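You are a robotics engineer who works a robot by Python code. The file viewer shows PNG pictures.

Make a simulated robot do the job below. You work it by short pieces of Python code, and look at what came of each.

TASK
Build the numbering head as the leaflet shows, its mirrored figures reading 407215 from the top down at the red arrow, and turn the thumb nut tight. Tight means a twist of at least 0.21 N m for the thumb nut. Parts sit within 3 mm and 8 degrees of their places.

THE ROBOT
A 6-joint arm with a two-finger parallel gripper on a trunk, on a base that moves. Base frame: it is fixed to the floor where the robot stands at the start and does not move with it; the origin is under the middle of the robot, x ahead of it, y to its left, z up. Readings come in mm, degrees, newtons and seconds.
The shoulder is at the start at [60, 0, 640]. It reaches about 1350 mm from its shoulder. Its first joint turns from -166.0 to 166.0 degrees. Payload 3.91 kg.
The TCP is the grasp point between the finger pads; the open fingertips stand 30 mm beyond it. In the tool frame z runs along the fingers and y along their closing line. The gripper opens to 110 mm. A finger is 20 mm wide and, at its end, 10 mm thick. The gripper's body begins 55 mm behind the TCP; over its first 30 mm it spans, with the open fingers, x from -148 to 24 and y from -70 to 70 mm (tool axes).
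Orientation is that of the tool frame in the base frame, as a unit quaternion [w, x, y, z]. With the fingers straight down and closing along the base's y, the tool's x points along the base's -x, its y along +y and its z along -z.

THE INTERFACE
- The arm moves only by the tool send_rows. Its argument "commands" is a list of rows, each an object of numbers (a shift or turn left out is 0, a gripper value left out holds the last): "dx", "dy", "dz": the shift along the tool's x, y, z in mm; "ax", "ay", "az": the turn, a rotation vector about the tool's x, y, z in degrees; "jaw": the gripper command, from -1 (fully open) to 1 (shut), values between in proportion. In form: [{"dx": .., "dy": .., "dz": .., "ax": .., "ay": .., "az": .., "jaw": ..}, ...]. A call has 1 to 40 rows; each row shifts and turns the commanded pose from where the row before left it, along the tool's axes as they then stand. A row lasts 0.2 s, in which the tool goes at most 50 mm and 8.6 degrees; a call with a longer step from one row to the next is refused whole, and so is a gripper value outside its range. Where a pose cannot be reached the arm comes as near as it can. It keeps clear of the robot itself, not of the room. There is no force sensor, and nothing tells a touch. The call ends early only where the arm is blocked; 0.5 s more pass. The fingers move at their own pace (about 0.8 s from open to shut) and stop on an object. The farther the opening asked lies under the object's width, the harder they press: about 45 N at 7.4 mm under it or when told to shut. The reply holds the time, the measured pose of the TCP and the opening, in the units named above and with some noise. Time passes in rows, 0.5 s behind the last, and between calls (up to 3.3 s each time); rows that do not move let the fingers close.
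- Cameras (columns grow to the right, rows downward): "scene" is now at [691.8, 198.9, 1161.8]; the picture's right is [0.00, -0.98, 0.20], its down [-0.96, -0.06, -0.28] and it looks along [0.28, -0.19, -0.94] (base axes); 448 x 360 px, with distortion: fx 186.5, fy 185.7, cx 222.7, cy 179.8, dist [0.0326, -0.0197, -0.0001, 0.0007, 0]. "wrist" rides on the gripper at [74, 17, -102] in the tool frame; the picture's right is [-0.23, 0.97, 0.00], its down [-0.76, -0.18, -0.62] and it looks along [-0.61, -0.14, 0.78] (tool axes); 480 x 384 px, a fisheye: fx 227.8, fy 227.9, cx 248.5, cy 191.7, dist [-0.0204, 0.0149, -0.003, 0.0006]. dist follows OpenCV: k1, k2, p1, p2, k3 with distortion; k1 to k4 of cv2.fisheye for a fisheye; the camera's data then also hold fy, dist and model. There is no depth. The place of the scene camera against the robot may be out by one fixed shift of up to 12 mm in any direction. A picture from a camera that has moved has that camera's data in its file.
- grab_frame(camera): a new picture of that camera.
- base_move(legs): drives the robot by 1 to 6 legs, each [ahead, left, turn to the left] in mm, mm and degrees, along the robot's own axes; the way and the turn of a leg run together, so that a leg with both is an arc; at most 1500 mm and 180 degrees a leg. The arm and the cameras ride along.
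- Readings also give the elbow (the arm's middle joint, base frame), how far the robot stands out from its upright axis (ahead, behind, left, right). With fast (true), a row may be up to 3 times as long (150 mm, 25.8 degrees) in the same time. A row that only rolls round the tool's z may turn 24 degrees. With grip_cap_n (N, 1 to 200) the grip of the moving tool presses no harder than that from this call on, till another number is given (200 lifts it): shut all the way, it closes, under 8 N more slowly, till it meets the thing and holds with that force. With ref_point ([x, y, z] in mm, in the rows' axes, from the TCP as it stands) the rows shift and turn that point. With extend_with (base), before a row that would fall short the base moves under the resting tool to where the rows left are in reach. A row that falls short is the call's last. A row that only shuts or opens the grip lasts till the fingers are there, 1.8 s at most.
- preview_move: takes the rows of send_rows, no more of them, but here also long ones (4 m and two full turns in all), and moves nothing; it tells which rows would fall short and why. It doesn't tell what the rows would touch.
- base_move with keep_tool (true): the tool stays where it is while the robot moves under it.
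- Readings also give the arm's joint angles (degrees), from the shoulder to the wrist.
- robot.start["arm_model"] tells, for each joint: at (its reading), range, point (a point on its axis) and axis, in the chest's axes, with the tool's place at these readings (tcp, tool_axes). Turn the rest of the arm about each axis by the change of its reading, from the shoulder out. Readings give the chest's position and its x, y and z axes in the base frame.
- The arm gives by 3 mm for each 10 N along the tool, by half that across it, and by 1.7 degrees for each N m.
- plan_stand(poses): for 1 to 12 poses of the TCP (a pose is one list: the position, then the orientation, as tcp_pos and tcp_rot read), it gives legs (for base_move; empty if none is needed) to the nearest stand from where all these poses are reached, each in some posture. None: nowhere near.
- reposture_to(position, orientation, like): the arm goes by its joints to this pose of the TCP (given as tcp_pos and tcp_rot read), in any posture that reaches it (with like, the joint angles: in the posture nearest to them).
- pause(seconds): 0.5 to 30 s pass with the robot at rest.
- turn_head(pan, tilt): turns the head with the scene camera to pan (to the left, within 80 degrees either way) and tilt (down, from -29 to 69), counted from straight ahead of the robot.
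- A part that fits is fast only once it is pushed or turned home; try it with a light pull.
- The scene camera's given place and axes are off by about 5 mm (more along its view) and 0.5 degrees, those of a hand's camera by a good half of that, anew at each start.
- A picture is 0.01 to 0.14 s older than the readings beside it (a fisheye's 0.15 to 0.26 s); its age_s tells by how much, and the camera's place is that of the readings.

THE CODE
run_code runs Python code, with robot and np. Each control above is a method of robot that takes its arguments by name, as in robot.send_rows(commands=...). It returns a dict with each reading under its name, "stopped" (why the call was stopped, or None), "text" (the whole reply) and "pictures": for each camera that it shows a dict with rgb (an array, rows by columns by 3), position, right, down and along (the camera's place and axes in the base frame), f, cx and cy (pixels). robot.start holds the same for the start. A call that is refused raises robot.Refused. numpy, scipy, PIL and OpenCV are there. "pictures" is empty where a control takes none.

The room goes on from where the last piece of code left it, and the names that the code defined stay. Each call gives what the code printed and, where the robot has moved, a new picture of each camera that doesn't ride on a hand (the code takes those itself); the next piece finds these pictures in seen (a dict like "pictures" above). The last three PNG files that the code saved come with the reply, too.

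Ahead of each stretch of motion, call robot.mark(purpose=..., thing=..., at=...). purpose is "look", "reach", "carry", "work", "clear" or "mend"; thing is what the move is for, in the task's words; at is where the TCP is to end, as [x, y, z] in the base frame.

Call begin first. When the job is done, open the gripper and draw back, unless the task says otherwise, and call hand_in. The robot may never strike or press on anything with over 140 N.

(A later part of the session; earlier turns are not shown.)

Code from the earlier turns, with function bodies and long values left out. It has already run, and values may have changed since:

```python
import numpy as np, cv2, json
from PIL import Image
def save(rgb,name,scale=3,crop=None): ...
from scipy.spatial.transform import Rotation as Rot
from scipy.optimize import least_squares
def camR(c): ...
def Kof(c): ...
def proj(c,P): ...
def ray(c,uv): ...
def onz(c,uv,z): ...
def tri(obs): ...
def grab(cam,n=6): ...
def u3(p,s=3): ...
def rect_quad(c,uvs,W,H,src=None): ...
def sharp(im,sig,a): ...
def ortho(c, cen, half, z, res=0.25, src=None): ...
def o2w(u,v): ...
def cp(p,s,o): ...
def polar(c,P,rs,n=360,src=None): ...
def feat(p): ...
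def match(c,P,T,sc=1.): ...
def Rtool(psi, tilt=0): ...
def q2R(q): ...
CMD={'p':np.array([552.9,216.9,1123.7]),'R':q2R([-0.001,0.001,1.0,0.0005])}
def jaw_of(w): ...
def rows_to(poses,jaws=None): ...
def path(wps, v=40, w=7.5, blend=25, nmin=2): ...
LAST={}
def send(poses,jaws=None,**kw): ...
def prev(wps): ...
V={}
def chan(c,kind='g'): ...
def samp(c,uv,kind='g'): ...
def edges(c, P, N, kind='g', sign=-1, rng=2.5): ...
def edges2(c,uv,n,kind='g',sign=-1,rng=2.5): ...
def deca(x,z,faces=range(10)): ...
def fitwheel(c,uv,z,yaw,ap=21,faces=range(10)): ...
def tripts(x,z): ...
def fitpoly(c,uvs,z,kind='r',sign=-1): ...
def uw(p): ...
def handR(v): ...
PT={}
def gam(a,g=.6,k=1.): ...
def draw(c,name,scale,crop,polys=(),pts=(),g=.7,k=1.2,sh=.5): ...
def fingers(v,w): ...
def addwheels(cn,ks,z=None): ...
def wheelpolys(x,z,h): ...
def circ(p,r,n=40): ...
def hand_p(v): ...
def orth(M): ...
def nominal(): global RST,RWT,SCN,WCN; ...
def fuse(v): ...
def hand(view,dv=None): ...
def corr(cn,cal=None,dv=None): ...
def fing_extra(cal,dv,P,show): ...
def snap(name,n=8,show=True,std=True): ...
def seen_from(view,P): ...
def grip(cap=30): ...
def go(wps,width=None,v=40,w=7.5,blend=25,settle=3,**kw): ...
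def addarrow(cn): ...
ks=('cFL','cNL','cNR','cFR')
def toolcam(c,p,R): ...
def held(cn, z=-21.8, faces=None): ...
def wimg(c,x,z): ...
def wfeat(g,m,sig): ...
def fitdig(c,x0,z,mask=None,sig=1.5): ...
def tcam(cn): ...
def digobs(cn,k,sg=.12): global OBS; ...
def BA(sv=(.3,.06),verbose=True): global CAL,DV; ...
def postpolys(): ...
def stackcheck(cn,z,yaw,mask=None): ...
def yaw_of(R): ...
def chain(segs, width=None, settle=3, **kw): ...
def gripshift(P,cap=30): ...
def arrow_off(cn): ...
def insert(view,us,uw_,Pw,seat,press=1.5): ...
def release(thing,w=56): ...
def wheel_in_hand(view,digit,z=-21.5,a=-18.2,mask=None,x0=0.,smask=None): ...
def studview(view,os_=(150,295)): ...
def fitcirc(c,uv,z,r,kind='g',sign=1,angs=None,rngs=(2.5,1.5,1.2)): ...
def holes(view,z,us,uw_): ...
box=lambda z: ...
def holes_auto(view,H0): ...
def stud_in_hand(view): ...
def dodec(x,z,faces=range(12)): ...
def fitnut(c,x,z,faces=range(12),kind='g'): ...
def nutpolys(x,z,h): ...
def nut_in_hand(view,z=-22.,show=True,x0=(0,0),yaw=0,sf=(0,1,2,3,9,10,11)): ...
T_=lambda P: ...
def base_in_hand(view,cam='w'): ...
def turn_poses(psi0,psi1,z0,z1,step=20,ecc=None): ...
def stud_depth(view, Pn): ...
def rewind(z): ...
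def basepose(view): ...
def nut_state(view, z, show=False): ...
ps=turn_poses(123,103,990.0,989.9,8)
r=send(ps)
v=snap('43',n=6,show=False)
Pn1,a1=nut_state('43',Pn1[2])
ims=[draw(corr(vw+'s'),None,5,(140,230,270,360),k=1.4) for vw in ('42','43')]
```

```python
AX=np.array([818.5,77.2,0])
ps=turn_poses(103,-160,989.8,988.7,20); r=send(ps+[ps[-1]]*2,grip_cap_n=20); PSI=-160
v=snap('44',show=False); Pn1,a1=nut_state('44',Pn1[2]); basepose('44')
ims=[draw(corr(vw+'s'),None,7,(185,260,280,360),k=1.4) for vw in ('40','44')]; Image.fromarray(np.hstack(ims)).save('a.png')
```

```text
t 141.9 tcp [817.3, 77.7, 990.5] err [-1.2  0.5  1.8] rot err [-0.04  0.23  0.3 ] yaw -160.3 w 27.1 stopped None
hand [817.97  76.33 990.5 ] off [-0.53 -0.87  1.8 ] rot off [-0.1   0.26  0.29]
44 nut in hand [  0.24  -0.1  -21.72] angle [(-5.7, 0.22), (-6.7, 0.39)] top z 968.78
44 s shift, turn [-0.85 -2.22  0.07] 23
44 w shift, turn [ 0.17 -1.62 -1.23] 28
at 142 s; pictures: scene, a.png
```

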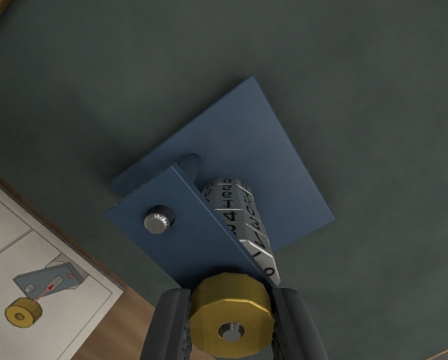

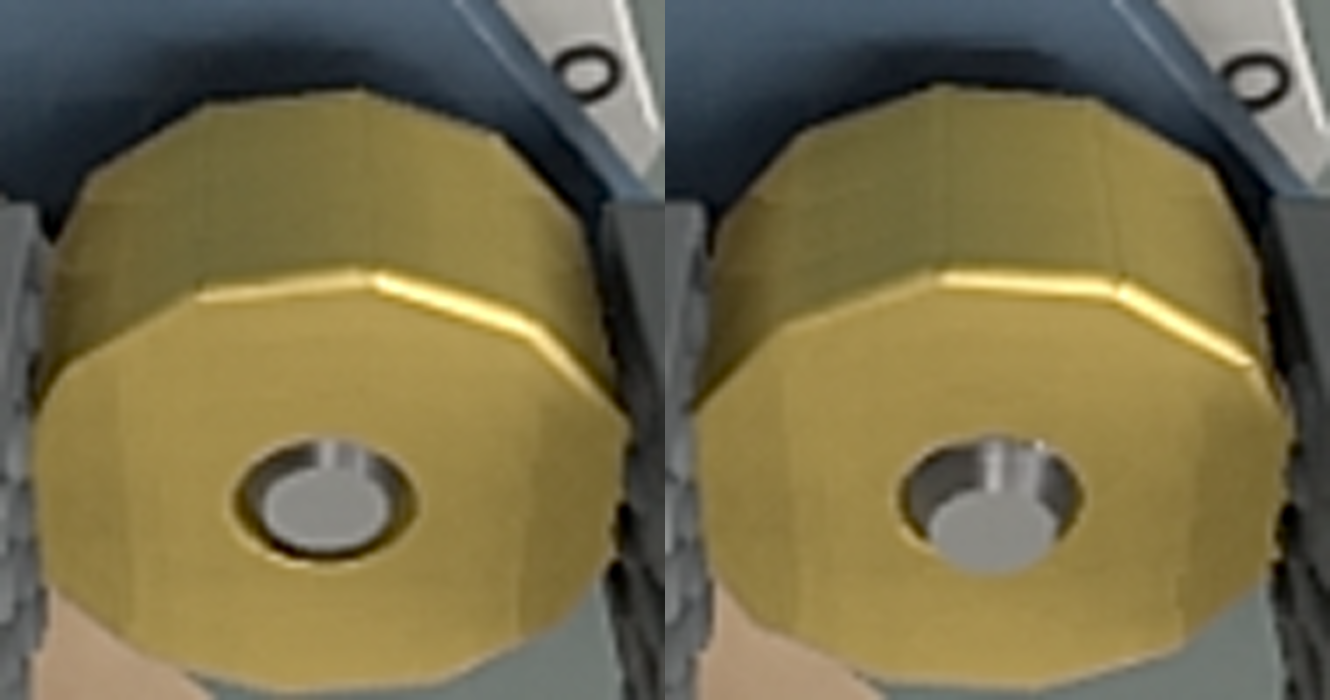

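```python
r=send([(CMD['p'],CMD['R'])],[jaw_of(41)]); assert r['width']>37
ps=turn_poses(-160,110,CMD['p'][2],988.7,23); r=send(ps+[ps[-1]])
r=grip(30); assert 26<r['width']<31
PSI=110; k=45
def base_turn(view):
    c=corr(view+'s'); Q=np.array([PT[k] for k in ks]); x=np.zeros(3); C0=Q[:,:2].mean(0); best=None
    def g(x):
        a=np.radians(x[2]); M=np.array([[np.cos(a),-np.sin(a)],[np.sin(a),np.cos(a)]]); return tripts(((Q[:,:2]-C0)@M.T+C0+x[:2]).ravel(),877.8)
    for t0 in (0,-4,-8,-12,-16,-20,-24):
        x=np.array([-.5,-.8,t0])
        for rng in (6,3,2):
            P,N=g(x); e,n,st=edges(c,P,N,'b',-1,rng); w=(st>3)*1.
            f=lambda x:np.r_[((proj(c,g(x)[0])-e)*n).sum(1)*w,.01*(x-[0,0,t0])]
            x=least_squares(f,x,loss='cauchy',f_scale=.4).x
        sc=((np.abs(f(x)[:-3])<.7)*w).sum()
        if best is None or sc>best[0]: best=(sc,x)
    print(view,'base',best); return best[1][2]
v=snap(str(k),n=4,show=False); Pn1,aprev=nut_state(str(k),-21.7); base_turn(str(k))
for d in (50,22,22,22,22,22):
    ps=turn_poses(PSI,PSI-d,CMD['p'][2],CMD['p'][2]-d/288,12); r=send(ps); PSI-=d; k+=1
    v=snap(str(k),n=4,show=False); Pn1,a=nut_state(str(k),Pn1[2]); bt=base_turn(str(k))
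    lag=-Rot.from_matrix(v['cR'].T@v['hR']).as_rotvec(degrees=True)[2]; da=(a-aprev+15)%30-15; aprev=a
    print('psi',PSI,'lag',lag,'slip',da,'\n')
    if abs(da)>3.5 or lag>0.55 or abs(bt)>1.2: break
draw(corr(str(k)+'s'),'a.png',4,(90,130,330,360),k=1.4)
```

```text
t 142.6 tcp [816.5, 75.1, 990.3] err [-2.  -2.1  1.6] rot err [ 0.07  0.25 -0.04] yaw -160.0 w 41.4 stopped None
t 145.7 tcp [817.3, 76.1, 989.3] err [-1.2 -1.1  0.6] rot err [0.2  0.28 0.05] yaw 110.0 w 41.4 stopped None
t 146.6 tcp [817.2, 76.0, 988.9] err [-1.3 -1.2  0.2] rot err [0.04 0.25 0.05] yaw 110.0 w 27.4 stopped None
hand [817.1   76.36 988.74] off [-1.4  -0.84  0.04] rot off [-0.02  0.36  0.05]
45 nut in hand [  1.26   0.18 -20.88] angle [(-5.1, 0.36), (-5.7, 0.33)] top z 967.86
45 base (np.float64(27.0), array([-1.6 , -0.6 , -0.06]))
t 148.3 tcp [817.7, 74.9, 988.2] err [-0.8  -2.3  -0.33] rot err [-0.02  0.26  0.16] yaw 59.8 w 27.0 stopped None
hand [817.53  76.05 988.97] off [-0.97 -1.15  0.45] rot off [-0.02  0.3   0.12]
46 nut in hand [  0.58   0.32 -20.12] angle [(-6.5, 0.32), (-7.1, 0.25)] top z 968.85
46 base (np.float64(28.0), array([ 0.33, -0.59, -0.06]))
psi 60 lag -0.11767595028035803 slip -1.4388221682662934 

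t 149.5 tcp [817.5, 75.1, 988.1] err [-1.   -2.1  -0.35] rot err [0.07 0.15 0.19] yaw 37.8 w 27.0 stopped None
hand [817.46  76.37 988.44] off [-1.04 -0.83 -0.01] rot off [0.01 0.23 0.17]
47 nut in hand [  0.5    0.51 -20.16] angle [(-6.8, 0.33), (-6.4, 0.28)] top z 968.28
47 base (np.float64(29.0), array([ 0.77, -0.64, -0.02]))
psi 38 lag -0.17376457776847373 slip -0.2995034539419752 

t 150.5 tcp [817.4, 75.3, 988.0] err [-1.1  -1.9  -0.37] rot err [ 0.11  0.02 -0.1 ] yaw 16.1 w 27.0 stopped None
hand [817.19  76.47 988.15] off [-1.31 -0.73 -0.23] rot off [ 0.02  0.17 -0.15]
48 nut in hand [  0.37   0.47 -20.19] angle [(-7.1, 0.19), (-5.1, 0.32)] top z 967.96
48 base (np.float64(26.0), array([ 1.06, -1.15,  0.17]))
psi 16 lag 0.15082790164472135 slip -0.3019393488390243 

t 151.7 tcp [817.7, 78.7, 988.8] err [-0.8  1.5  0.5] rot err [ 0.23 -0.01 -0.04] yaw -6.0 w 27.0 stopped None
hand [817.3   77.5  988.32] off [-1.2   0.3   0.03] rot off [ 0.13  0.13 -0.04]
49 nut in hand [ -0.01   0.26 -20.04] angle [(-6.1, 0.12), (-5.3, 0.34)] top z 968.28
49 base (np.float64(24.0), array([ 1.2 , -0.77, -0.11]))
psi -6 lag 0.04268144712617272 slip 1.0164818699077713 

t 152.7 tcp [817.8, 79.0, 988.7] err [-0.7   1.8   0.48] rot err [ 0.22 -0.06 -0.12] yaw -27.9 w 27.0 stopped None
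hand [817.8   77.7  988.56] off [-0.7   0.5   0.34] rot off [ 0.11 -0.   -0.18]
50 nut in hand [  0.21   0.14 -20.01] angle [(-6.5, 0.13), (-6.2, 0.31)] top z 968.55
50 base (np.float64(20.0), array([ 2.04, -1.24,  0.15]))
psi -28 lag 0.18242191238230868 slip -0.4182837711820788 

t 153.9 tcp [818.1, 79.2, 988.6] err [-0.4   2.    0.46] rot err [ 0.15  0.06 -0.2 ] yaw -49.8 w 27.0 stopped None
hand [818.32  77.98 988.35] off [-0.18  0.78  0.21] rot off [ 0.1   0.13 -0.14]
51 nut in hand [  0.35  -0.02 -20.07] angle [(-6.2, 0.09), (-6.0, 0.29)] top z 968.28
51 base (np.float64(23.0), array([ 1.64, -1.2 ,  0.16]))
psi -50 lag 0.14276983662451556 slip 0.3472150808428651
at 154 s; pictures: scene, a.png
```

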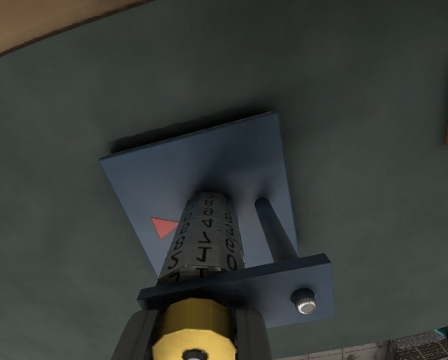

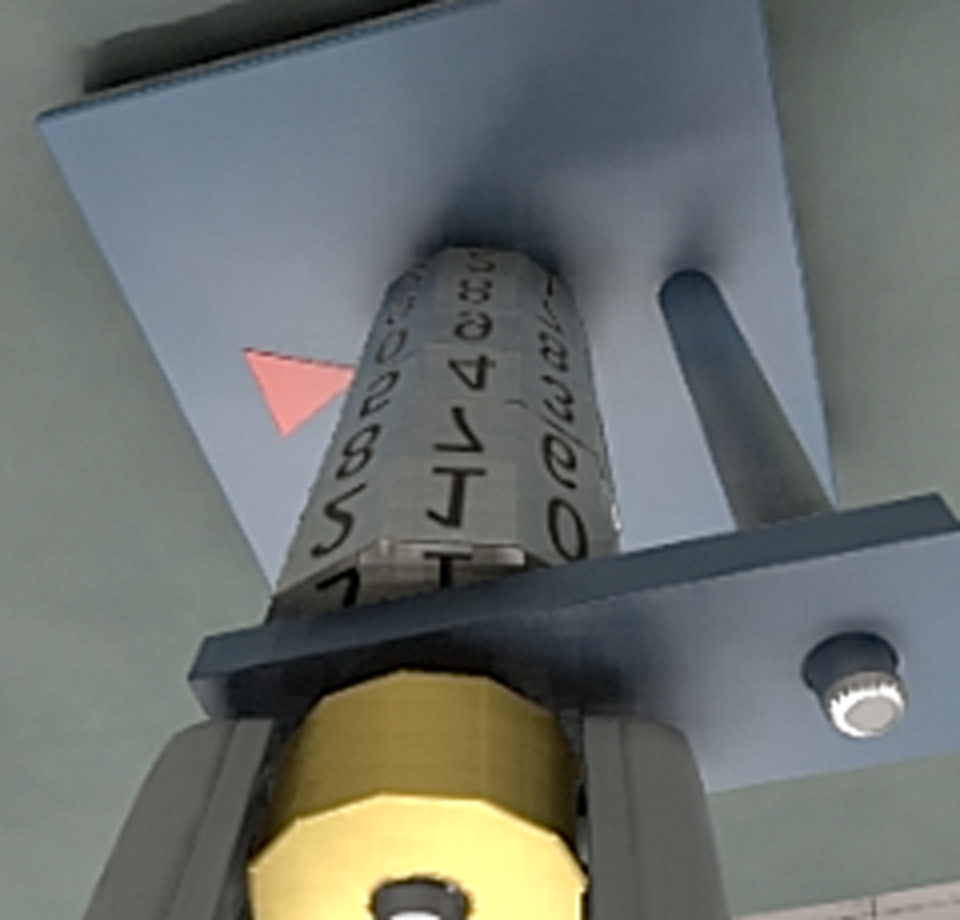

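```python
def steps(ds,lagmax=.6):
    global PSI,k,Pn1,aprev
    for d in ds:
        ps=turn_poses(PSI,PSI-d,CMD['p'][2],CMD['p'][2]-d/288,12); r=send(ps); PSI-=d; k+=1
        v=snap(str(k),n=4,show=False); Pn1,a=nut_state(str(k),Pn1[2]); bt=base_turn(str(k))
        lag=-Rot.from_matrix(v['cR'].T@v['hR']).as_rotvec(degrees=True)[2]; da=(a-aprev+15)%30-15; aprev=a
        print('psi',PSI,'lag %.2f'%lag,'slip %.1f'%da,'\n')
        if abs(da)>3.5 or lag>lagmax or abs(bt)>1.2: break
steps([22]*5)
draw(corr(str(k)+'s'),'a.png',4,(90,130,330,360),k=1.4)
```

```text
t 155.0 tcp [817.9, 77.5, 988.1] err [-0.6   0.3   0.03] rot err [ 0.07  0.09 -0.23] yaw -71.8 w 27.0 stopped None
hand [817.66  77.23 987.77] off [-0.84  0.03 -0.3 ] rot off [-0.04  0.17 -0.24]
52 nut in hand [  0.45  -0.31 -19.99] angle [(-9.5, 0.18), (-6.7, 0.26)] top z 967.79
52 base (np.float64(20.0), array([ 0.6 , -2.29,  0.1 ]))
psi -72 lag 0.24 slip -3.3 

t 156.0 tcp [818.1, 77.5, 988.0] err [-0.4   0.3   0.01] rot err [-0.07  0.25 -0.44] yaw -93.6 w 27.0 stopped None
hand [818.4   77.11 988.4 ] off [-0.1  -0.09  0.4 ] rot off [-0.14  0.22 -0.44]
53 nut in hand [  0.93  -0.3  -20.72] angle [(-7.9, 0.27), (-7.0, 0.32)] top z 967.68
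53 base (np.float64(21.0), array([ 0.92, -2.71,  0.17]))
psi -94 lag 0.44 slip 1.6 

t 157.1 tcp [818.4, 77.4, 988.0] err [-0.1   0.2   0.08] rot err [-0.18  0.29 -0.68] yaw -115.3 w 27.0 stopped None
hand [818.08  77.06 987.88] off [-0.42 -0.14 -0.03] rot off [-0.26  0.27 -0.64]
54 nut in hand [  0.81  -0.02 -20.49] angle [(-6.0, 0.17), (-6.3, 0.31)] top z 967.39
54 base (np.float64(25.0), array([-0.24, -2.73, -0.04]))
psi -116 lag 0.64 slip 1.9
at 157 s; pictures: scene, a.png
```

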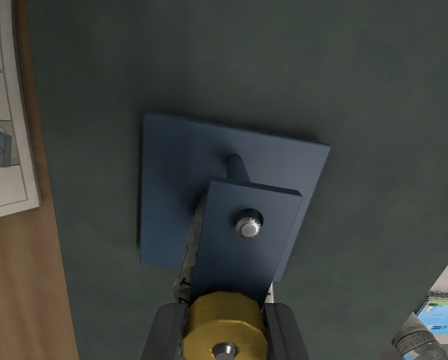

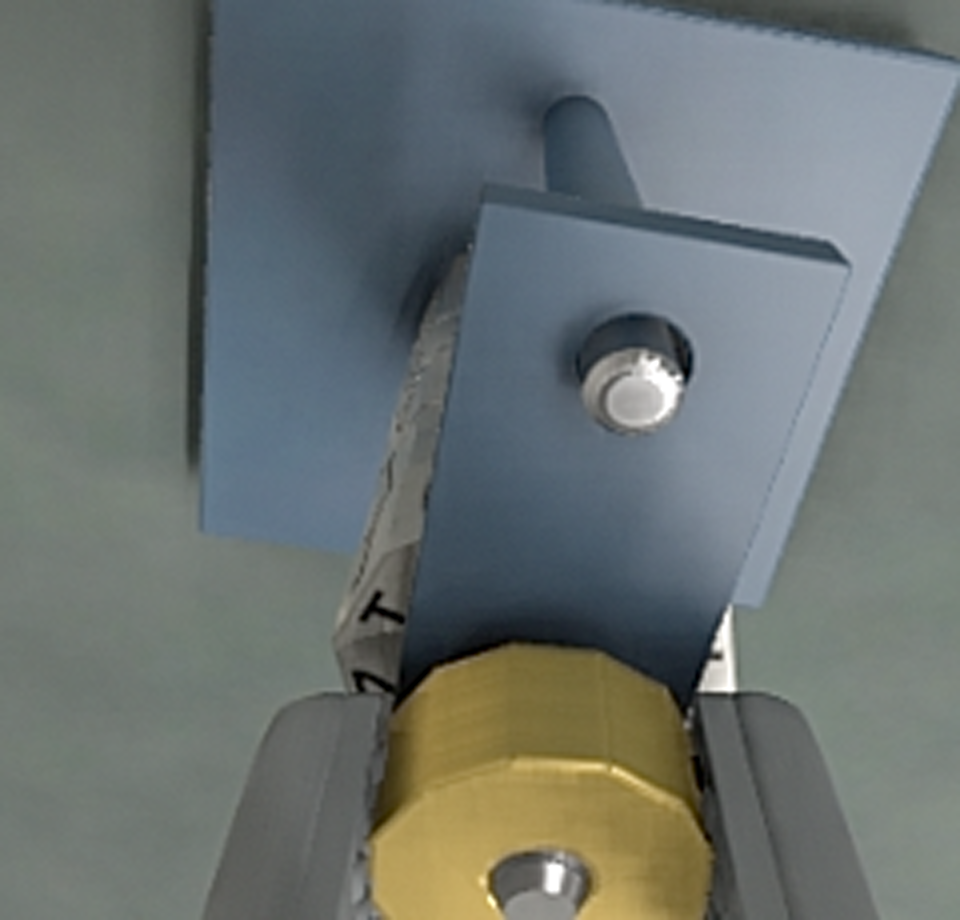

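```python
steps([18],lagmax=2)
draw(corr(str(k)+'s'),'a.png',4,(90,130,330,360),k=1.4)
```

```text
t 158.2 tcp [818.5, 77.0, 987.8] err [ 0.   -0.2  -0.05] rot err [-0.2   0.17 -0.31] yaw -133.7 w 27.0 stopped None
hand [818.22  76.94 988.25] off [-0.28 -0.26  0.39] rot off [-0.3   0.25 -0.33]
55 nut in hand [  0.78  -0.06 -20.5 ] angle [(-6.9, 0.19), (-7.1, 0.33)] top z 967.74
55 base (np.float64(28.0), array([-0.53, -2.52, -0.09]))
psi -134 lag 0.33 slip -0.9
at 158 s; pictures: scene, a.png
```

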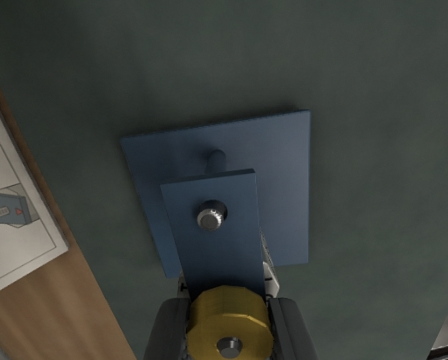

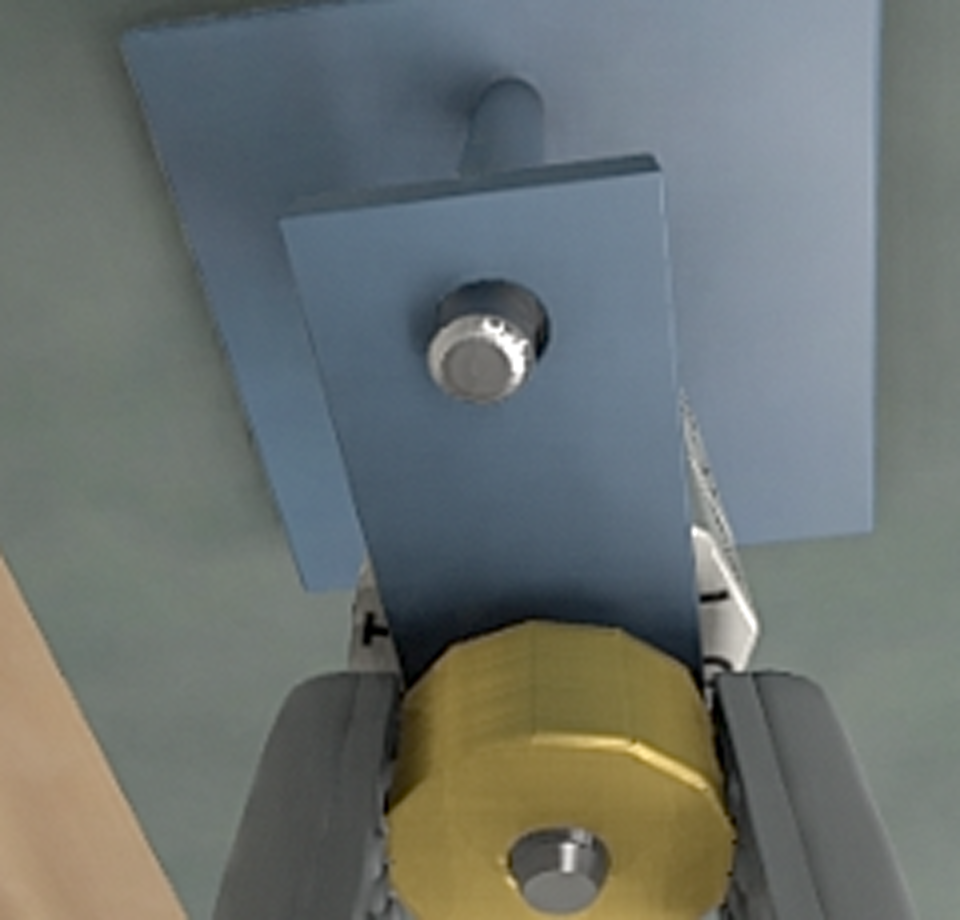

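```python
ims=[]
for vw in [str(i) for i in range(33,56)]:
    for cam in 'sw':
        c=corr(vw+cam); P=np.array([718.6,-176.4,862]); 
        if (P-c['position'])@c['along']<0: continue
        u=proj(c,P)[0]; H_,W_=c['avg'].shape[:2]
        if 22<u[0]<W_-22 and 22<u[1]<H_-22:
            u=u.astype(int); t=draw(c,None,5,(u[0]-22,u[1]-22,u[0]+22,u[1]+22),pts=[[P]]); cv2.putText(t,vw+cam,(3,18),0,.6,(255,255,0),1); ims.append(t)
print(len(ims)); ims=ims[:18]+[np.zeros_like(ims[0])]*(18-len(ims[:18]))
Image.fromarray(np.vstack([np.hstack(ims[i*6:i*6+6]) for i in range(3)])).save('a.png')
# the leaflet's pictures of the nut
a=draw(corr('15w'),None,10,(35,135,175,215),k=1.2,g=.9); Image.fromarray(a).save('b.png')
a=draw(corr('5s'),None,10,(320,210,448,300),k=1.2,g=.9); Image.fromarray(a).save('c.png')
```

```text
24
at 158 s; pictures: a.png, b.png, c.png
```

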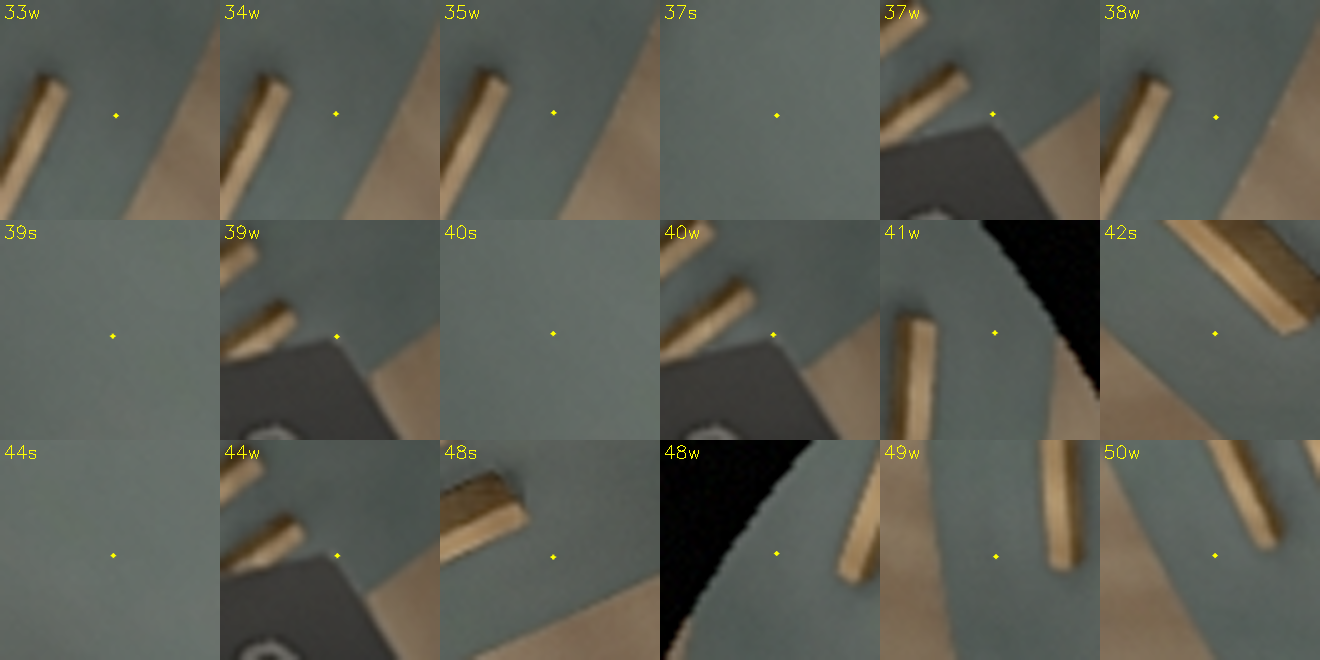

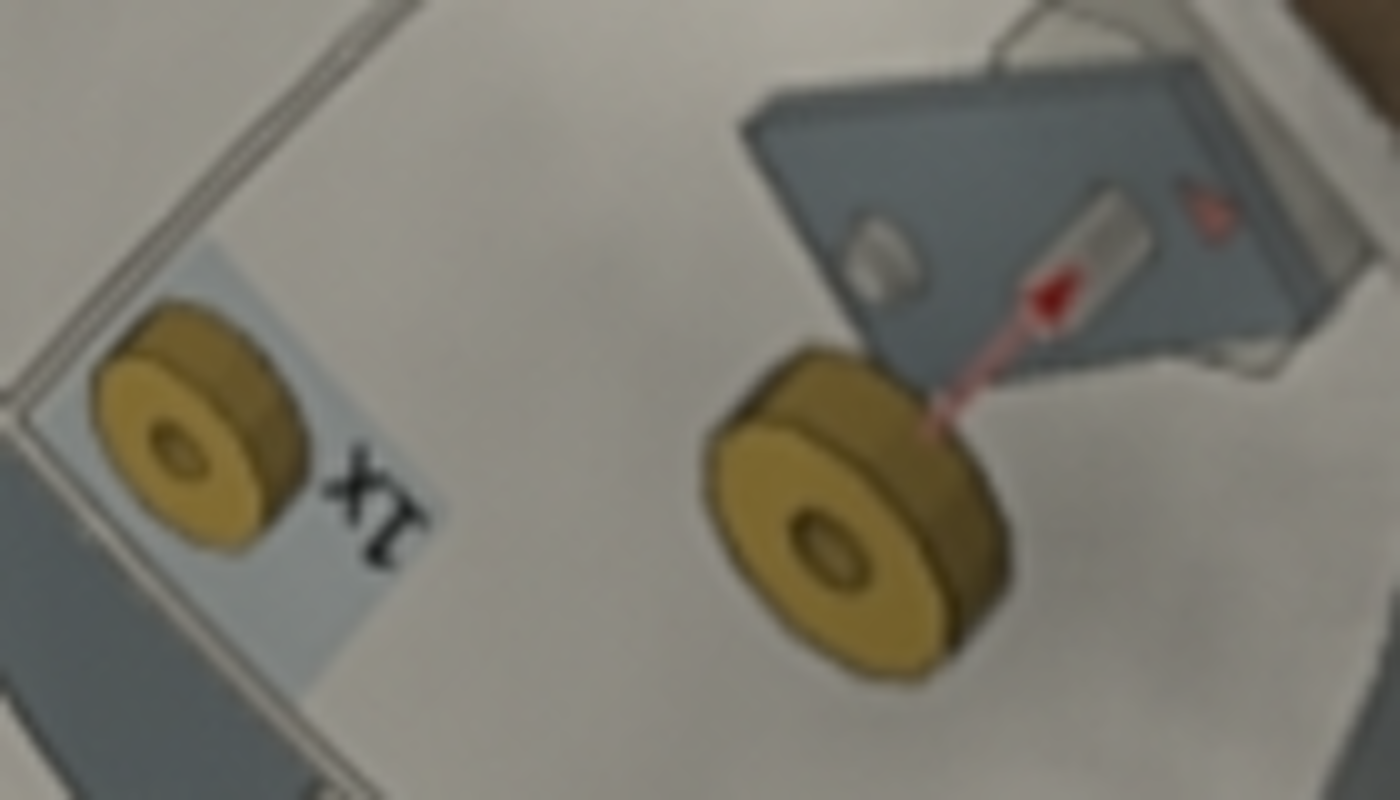

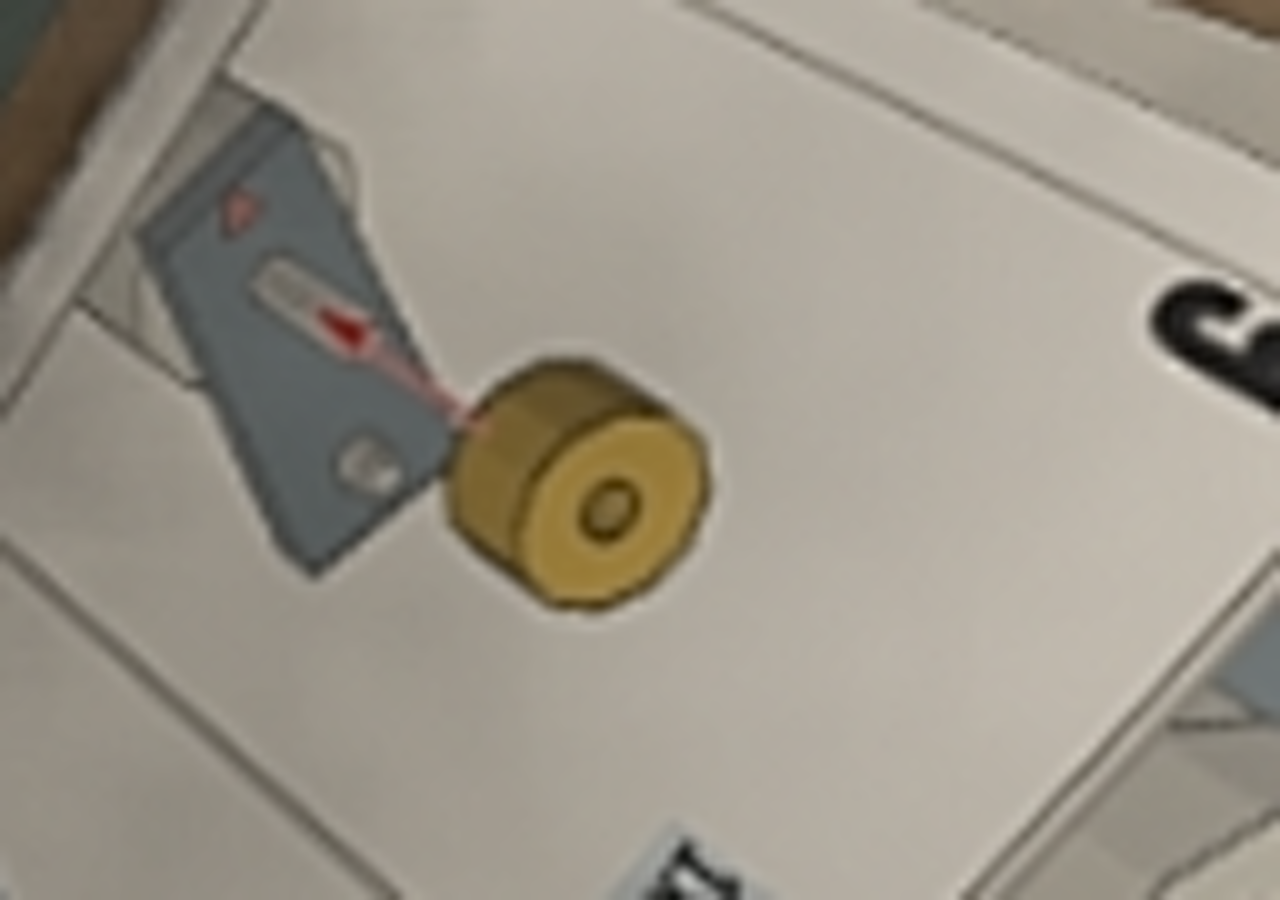

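```python
def protrusion(view,z,guess):
    c=tcam(view+'s'); x,e,p=fitnut(c,[0.3,0,14.5,-6],z,faces=[0,1,2,10,11]); xb,eb,pb=fitcirc(c,proj(c,[.4,0,z])[0],z,4.3,'y',1,rngs=(3,2,1.5))
    # the stud's grey top: darkest-yellow blob, by its flat grey level
    u=proj(c,[xb[0],xb[1],z+guess])[0]; a=c['avg']; g=a.mean(2)
    up=cv2.resize(a,None,fx=6,fy=6,interpolation=cv2.INTER_CUBIC); ui=((u+.5)*6).astype(int); ref=up[ui[1],ui[0]]
    m=(np.abs(up-ref).max(2)<6).astype(np.uint8); n,lab=cv2.connectedComponents(cv2.morphologyEx(m,cv2.MORPH_OPEN,np.ones((15,15))))
    ys,xs=np.nonzero(lab==lab[ui[1],ui[0]]); uc=(np.array([xs.mean(),ys.mean()])+.5)/6-.5
    d=ray(c,uc)[0]; t=(xb[:2]-c['position'][:2])@d[:2]/(d[:2]@d[:2]); print(view,'protrusion %.2f'%((c['position']+t*d)[2]-z),'area',len(xs)//36,xb)
for vw,z,g in (('40',-21.8,.5),('43',-21.7,.6),('44',-21.7,1.6),('45',-20.5,1.6),('46',-20.1,1.8),('47',-20.1,1.9),('48',-20.1,2),('55',-20.4,2.5)): protrusion(vw,z,g)
ims=[]
for vw in ('44','46','48','54','55'):
    c=tcam(vw+'s'); u=proj(c,[0.4,0,-20.3])[0].astype(int); u[1]=min(u[1],340); ims.append(draw(c,None,7,(u[0]-20,u[1]-20,u[0]+20,u[1]+20),k=1.3))
ims2=[draw(tcam(vw+'w'),None,10,(236,150,264,178),k=1.2) for vw in ('44','46','48','54','55')]
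Image.fromarray(np.vstack([np.hstack(ims),np.hstack(ims2)])).save('a.png')
```

```text
40 protrusion 0.21 area 129 [0.22 0.34 4.25]
43 protrusion 0.54 area 163 [0.6  0.07 4.12]
44 protrusion 1.31 area 139 [0.49 0.37 4.25]
45 protrusion 1.26 area 167 [-0.14  0.27  4.31]
46 protrusion 1.38 area 106 [0.51 0.15 4.31]
47 protrusion 1.83 area 76 [0.58 0.11 4.34]
48 protrusion 1.67 area 68 [0.63 0.09 4.3 ]
55 protrusion 2.12 area 120 [0.27 0.34 4.32]
at 158 s; pictures: a.png
```

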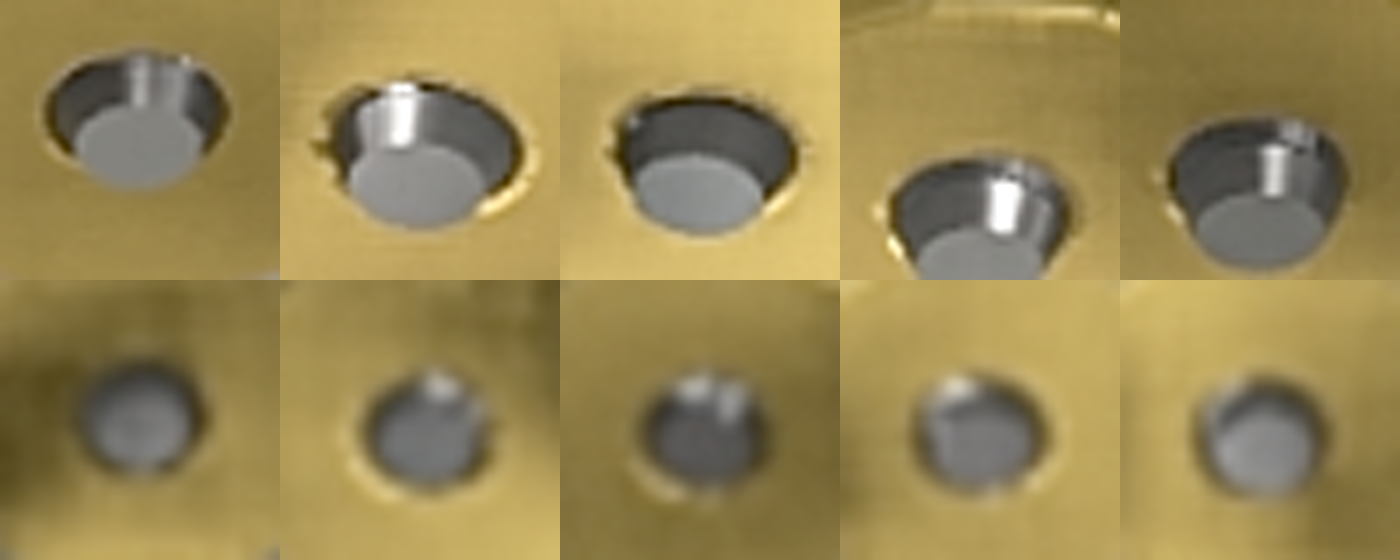

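```python
steps([26],lagmax=2); protrusion(str(k),-20.4,2.3); print(LAST['joint angles'])
draw(corr(str(k)+'s'),'a.png',4,(90,130,330,360),k=1.4)
```

```text
t 159.5 tcp [818.7, 76.7, 987.7] err [ 0.2  -0.5  -0.06] rot err [-0.29  0.3  -0.51] yaw -159.5 w 27.0 stopped None
hand [818.61  76.65 987.87] off [ 0.11 -0.55  0.11] rot off [-0.38  0.3  -0.54]
56 nut in hand [  0.63  -0.03 -20.12] angle [(-7.0, 0.3), (-7.2, 0.27)] top z 967.76
56 base (np.float64(23.0), array([-0.38, -2.18, -0.01]))
psi -160 lag 0.54 slip -0.1 

56 protrusion 2.24 area 145 [0.27 0.32 4.35]
[-5.9, 15.8, 0.0, 79.0, -0.2, 84.6, 165.3]
at 160 s; pictures: scene, a.png
```

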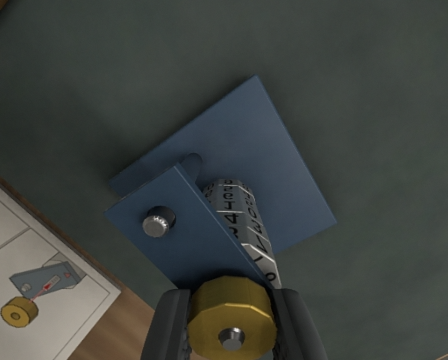

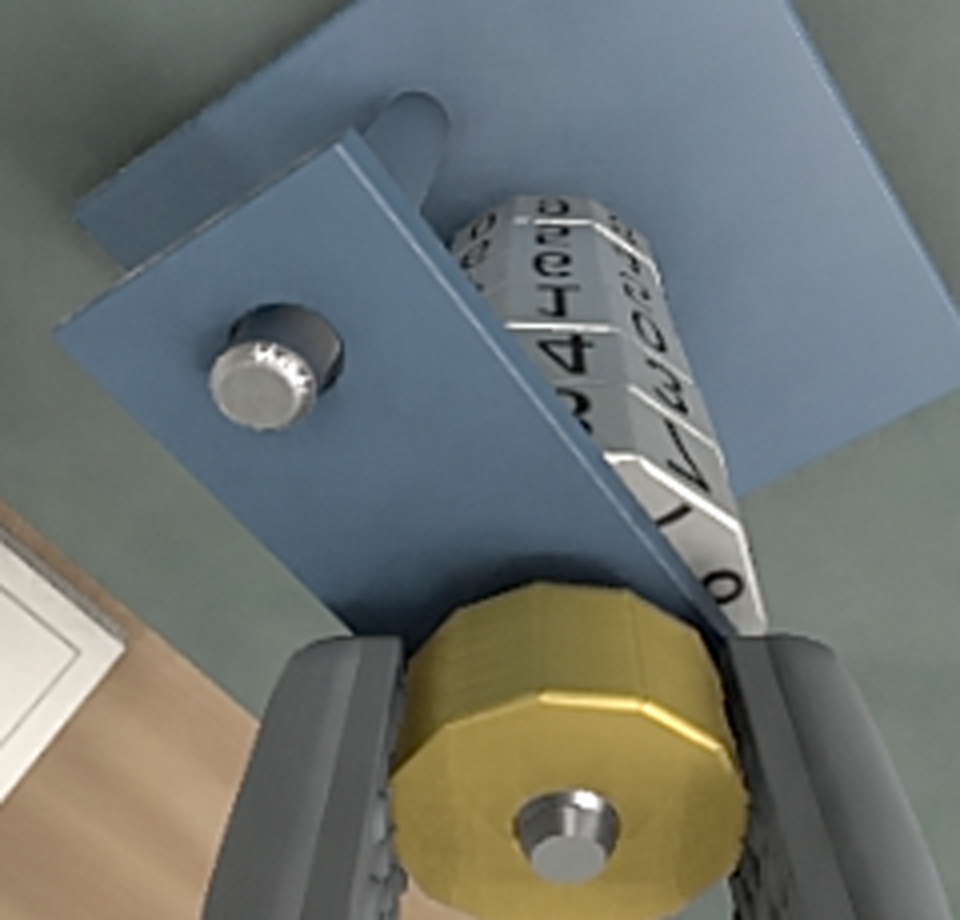

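```python
def true_yaw(view):
    # hand yaw against the base, from the head camera alone
    return yaw_of(V[view]['hR'])-base_turn(view)
p=CMD['p']
r=send([(p,CMD['R'])]*2,[jaw_of(41),None]); assert r['width']>37; print(r['joint angles'])
v=snap('57',show=False); nut_state('57',-20.3)
for vw in ('37','39','40','44','56','57'): print(vw,'yaw by readings %.2f'%yaw_of(V[vw]['hR']),'by picture %.2f'%true_yaw(vw))
ims=[draw(corr(vw+'s'),None,5,(100,150,300,360),k=1.4) for vw in ('44','57')]; Image.fromarray(np.hstack(ims)).save('a.png')
```

```text
t 160.3 tcp [817.6, 75.9, 989.6] err [-0.9  -1.3   1.84] rot err [-0.27  0.19 -0.04] yaw -160.0 w 41.0 stopped None
[-5.9, 15.8, 0.0, 78.9, -0.3, 84.8, 165.9]
hand [816.94  75.67 989.88] off [-1.56 -1.53  2.11] rot off [-0.36  0.24  0.01]
57 nut in hand [ -1.26  -0.07 -20.83] angle [(-9.7, 0.39), (-5.2, 0.19)] top z 969.05
37 base (np.float64(22.0), array([-1.58, -1.78,  0.05]))
37 yaw by readings -159.96 by picture -160.01
39 base (np.float64(22.0), array([-0.76, -2.05,  0.14]))
39 yaw by readings -160.12 by picture -160.26
40 base (np.float64(22.0), array([-0.49, -2.65, -0.04]))
40 yaw by readings -160.06 by picture -160.02
44 base (np.float64(22.0), array([-0.85, -2.21,  0.07]))
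44 yaw by readings -160.29 by picture -160.36
56 base (np.float64(23.0), array([-0.38, -2.18, -0.01]))
56 yaw by readings -159.47 by picture -159.46
57 base (np.float64(22.0), array([-1.36, -2.48,  0.11]))
57 yaw by readings -160.01 by picture -160.12
at 160 s; pictures: scene, a.png
```

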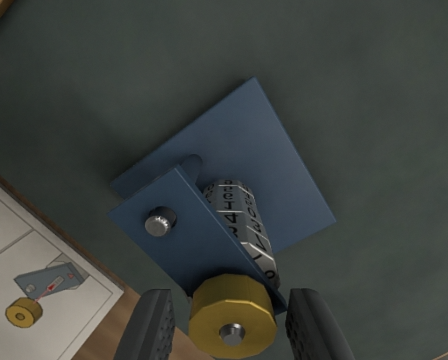

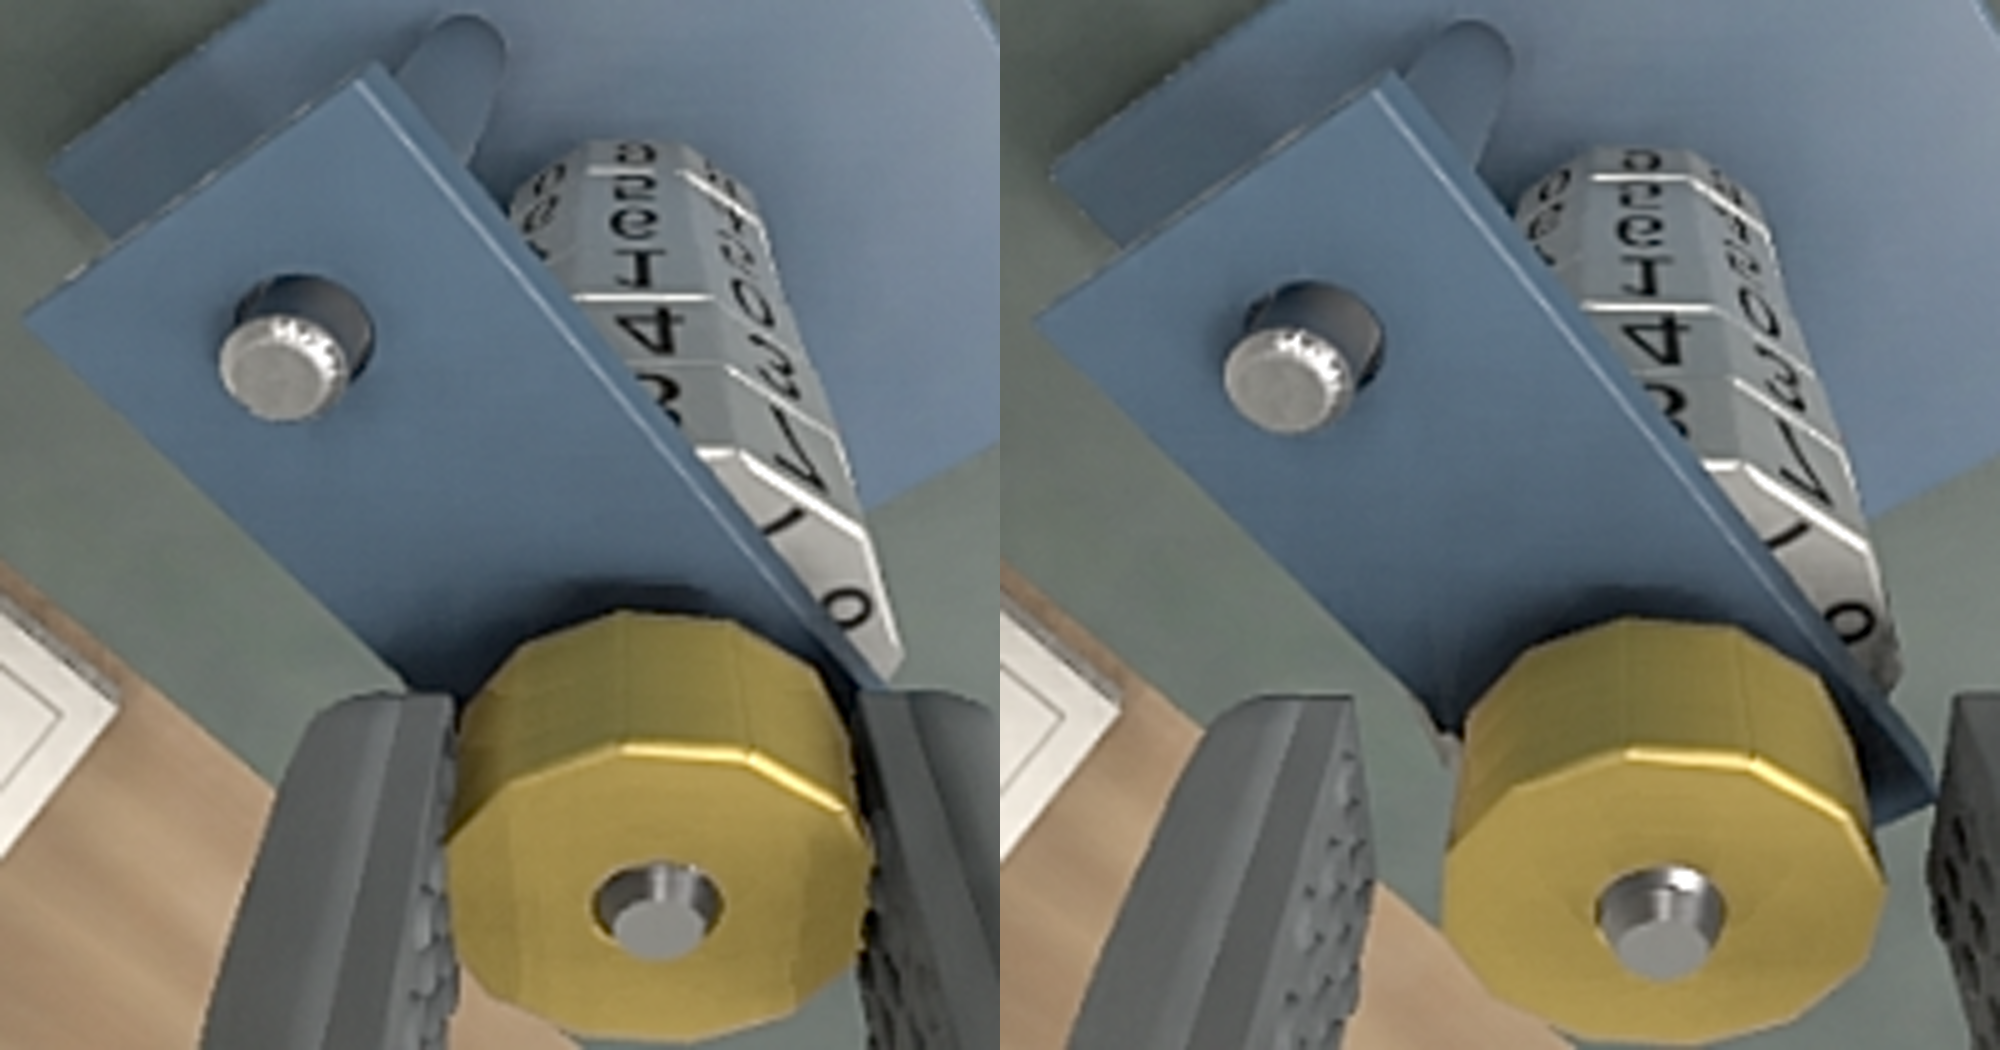

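```python
AX=np.array([818.7,77.5,0])
ps=turn_poses(-160,-70,CMD['p'][2],987.6,23); r=send(ps+[ps[-1]]); PSI=-70
r=grip(30); assert 26<r['width']<31
k=58; v=snap('58',n=4,show=False); Pn1,aprev=nut_state('58',-21); print('yaw by picture',true_yaw('58'))
def steps(ds,lagmax=.6):
    global PSI,k,Pn1,aprev
    for d in ds:
        ps=turn_poses(PSI,PSI-d,CMD['p'][2],CMD['p'][2]-d/288,12); r=send(ps+[ps[-1]]); PSI-=d; k+=1
        v=snap(str(k),n=4,show=False); Pn1,a=nut_state(str(k),Pn1[2]); bt=base_turn(str(k))
        lag=-Rot.from_matrix(v['cR'].T@v['hR']).as_rotvec(degrees=True)[2]; da=(a-aprev+15)%30-15; aprev=a
        print('psi',PSI,'lag %.2f'%lag,'slip %.1f'%da,'\n')
        if abs(da)>5 or lag>lagmax or abs(bt)>1.2: break
steps([22,22],lagmax=.85)
draw(corr(str(k)+'s'),'a.png',4,(90,130,330,360),k=1.4)
```

```text
t 161.9 tcp [817.0, 77.8, 989.8] err [-1.7  0.3  2.2] rot err [0.13 0.19 0.21] yaw -70.2 w 41.0 stopped None
t 162.6 tcp [817.0, 77.7, 990.2] err [-1.7  0.2  2.6] rot err [0.   0.   0.05] yaw -70.0 w 27.4 stopped None
hand [817.76  77.11 989.81] off [-0.94 -0.39  2.21] rot off [-0.03  0.12  0.06]
58 nut in hand [  0.52  -0.07 -21.8 ] angle [(-6.7, 0.26), (-4.6, 0.35)] top z 968.00
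58 base (np.float64(20.0), array([ 1.07, -2.69,  0.51]))
yaw by picture -70.56985981573523
t 163.7 tcp [817.3, 77.7, 990.1] err [-1.4   0.2   2.58] rot err [-0.16  0.16 -0.7 ] yaw -91.3 w 27.4 stopped None
hand [817.73  77.13 989.5 ] off [-0.97 -0.37  1.97] rot off [-0.15  0.21 -0.64]
59 nut in hand [  0.55  -0.25 -21.77] angle [(-5.8, 0.32), (-4.7, 0.26)] top z 967.72
59 base (np.float64(22.0), array([ 0.28, -2.48, -0.02]))
psi -92 lag 0.64 slip 0.9 

t 165.0 tcp [818.0, 77.8, 988.9] err [-0.7   0.3   1.45] rot err [ 0.1   0.06 -0.17] yaw -113.8 w 29.2 stopped None
hand [818.01  76.78 989.52] off [-0.69 -0.72  2.07] rot off [ 0.1   0.1  -0.22]
60 nut in hand [  0.33  -0.09 -22.3 ] angle [(-15.0, 0.2), (14.8, 0.24)] top z 967.22
60 base (np.float64(26.0), array([-0.11, -2.62, -0.16]))
psi -114 lag 0.22 slip -9.2
at 165 s; pictures: scene, a.png
```

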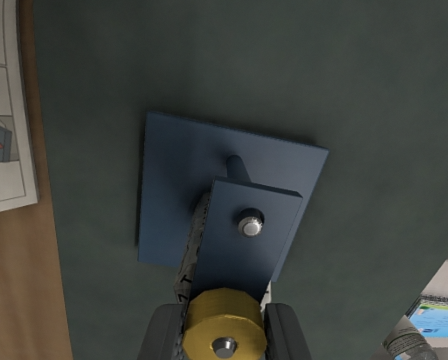

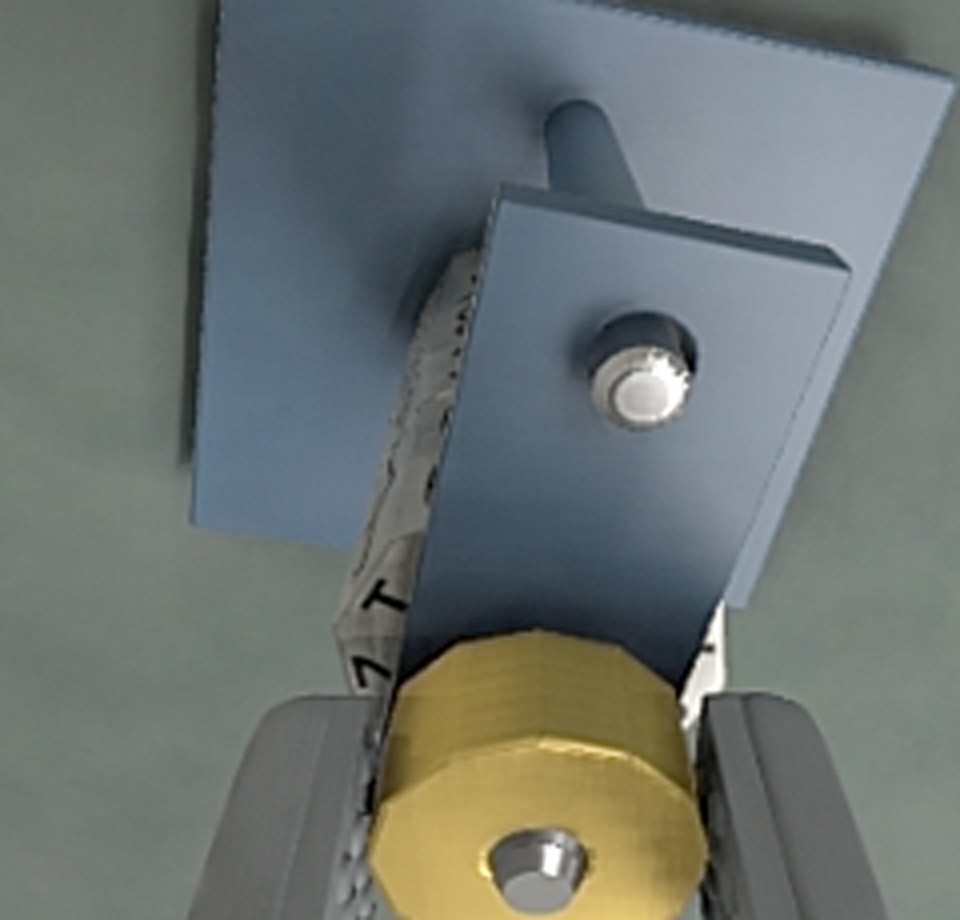

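```python
z0=LAST['tcp_pos'][2]
r=send([(CMD['p']+[0,0,2.2],CMD['R'])]*2); print('hand rose',r['tcp_pos'][2]-z0)
v=snap('61',n=4,show=False); Pq,aq=nut_state('61',-22.2)
robot.mark(purpose='clear',thing='thumb nut',at=[790,180,1080])
r=send([(CMD['p'],CMD['R'])],[jaw_of(60)]); assert r['width']>50
r=go([(CMD['p']+[0,0,50],CMD['R']),((790,180,1080),CMD['R'])],width=110,blend=20,settle=2)
v=snap('62',n=16)
```

```text
t 165.5 tcp [818.0, 77.8, 988.9] err [-0.7   0.3  -0.75] rot err [ 0.1   0.06 -0.17] yaw -113.8 w 29.2 stopped None
hand rose 0.0
hand [818.06  76.8  989.52] off [-0.64 -0.7  -0.12] rot off [ 0.11  0.06 -0.17]
61 nut in hand [  0.36  -0.1  -22.3 ] angle [(-14.8, 0.21), (-14.7, 0.31)] top z 967.22
t 166.3 tcp [818.6, 78.2, 991.8] err [-0.1   0.7   2.15] rot err [-0.19 -0.12 -0.08] yaw -113.9 w 60.2 stopped None
t 168.0 tcp [790.4, 177.5, 1082.5] err [ 0.4 -2.5  2.5] rot err [-0.23 -0.28 -0.08] yaw -113.9 w 109.9 stopped None
hand [ 790.06  177.32 1082.32] off [ 0.06 -2.68  2.32] rot off [-0.32 -0.23 -0.09]
at 168 s; pictures: scene, s.png, w.png
```

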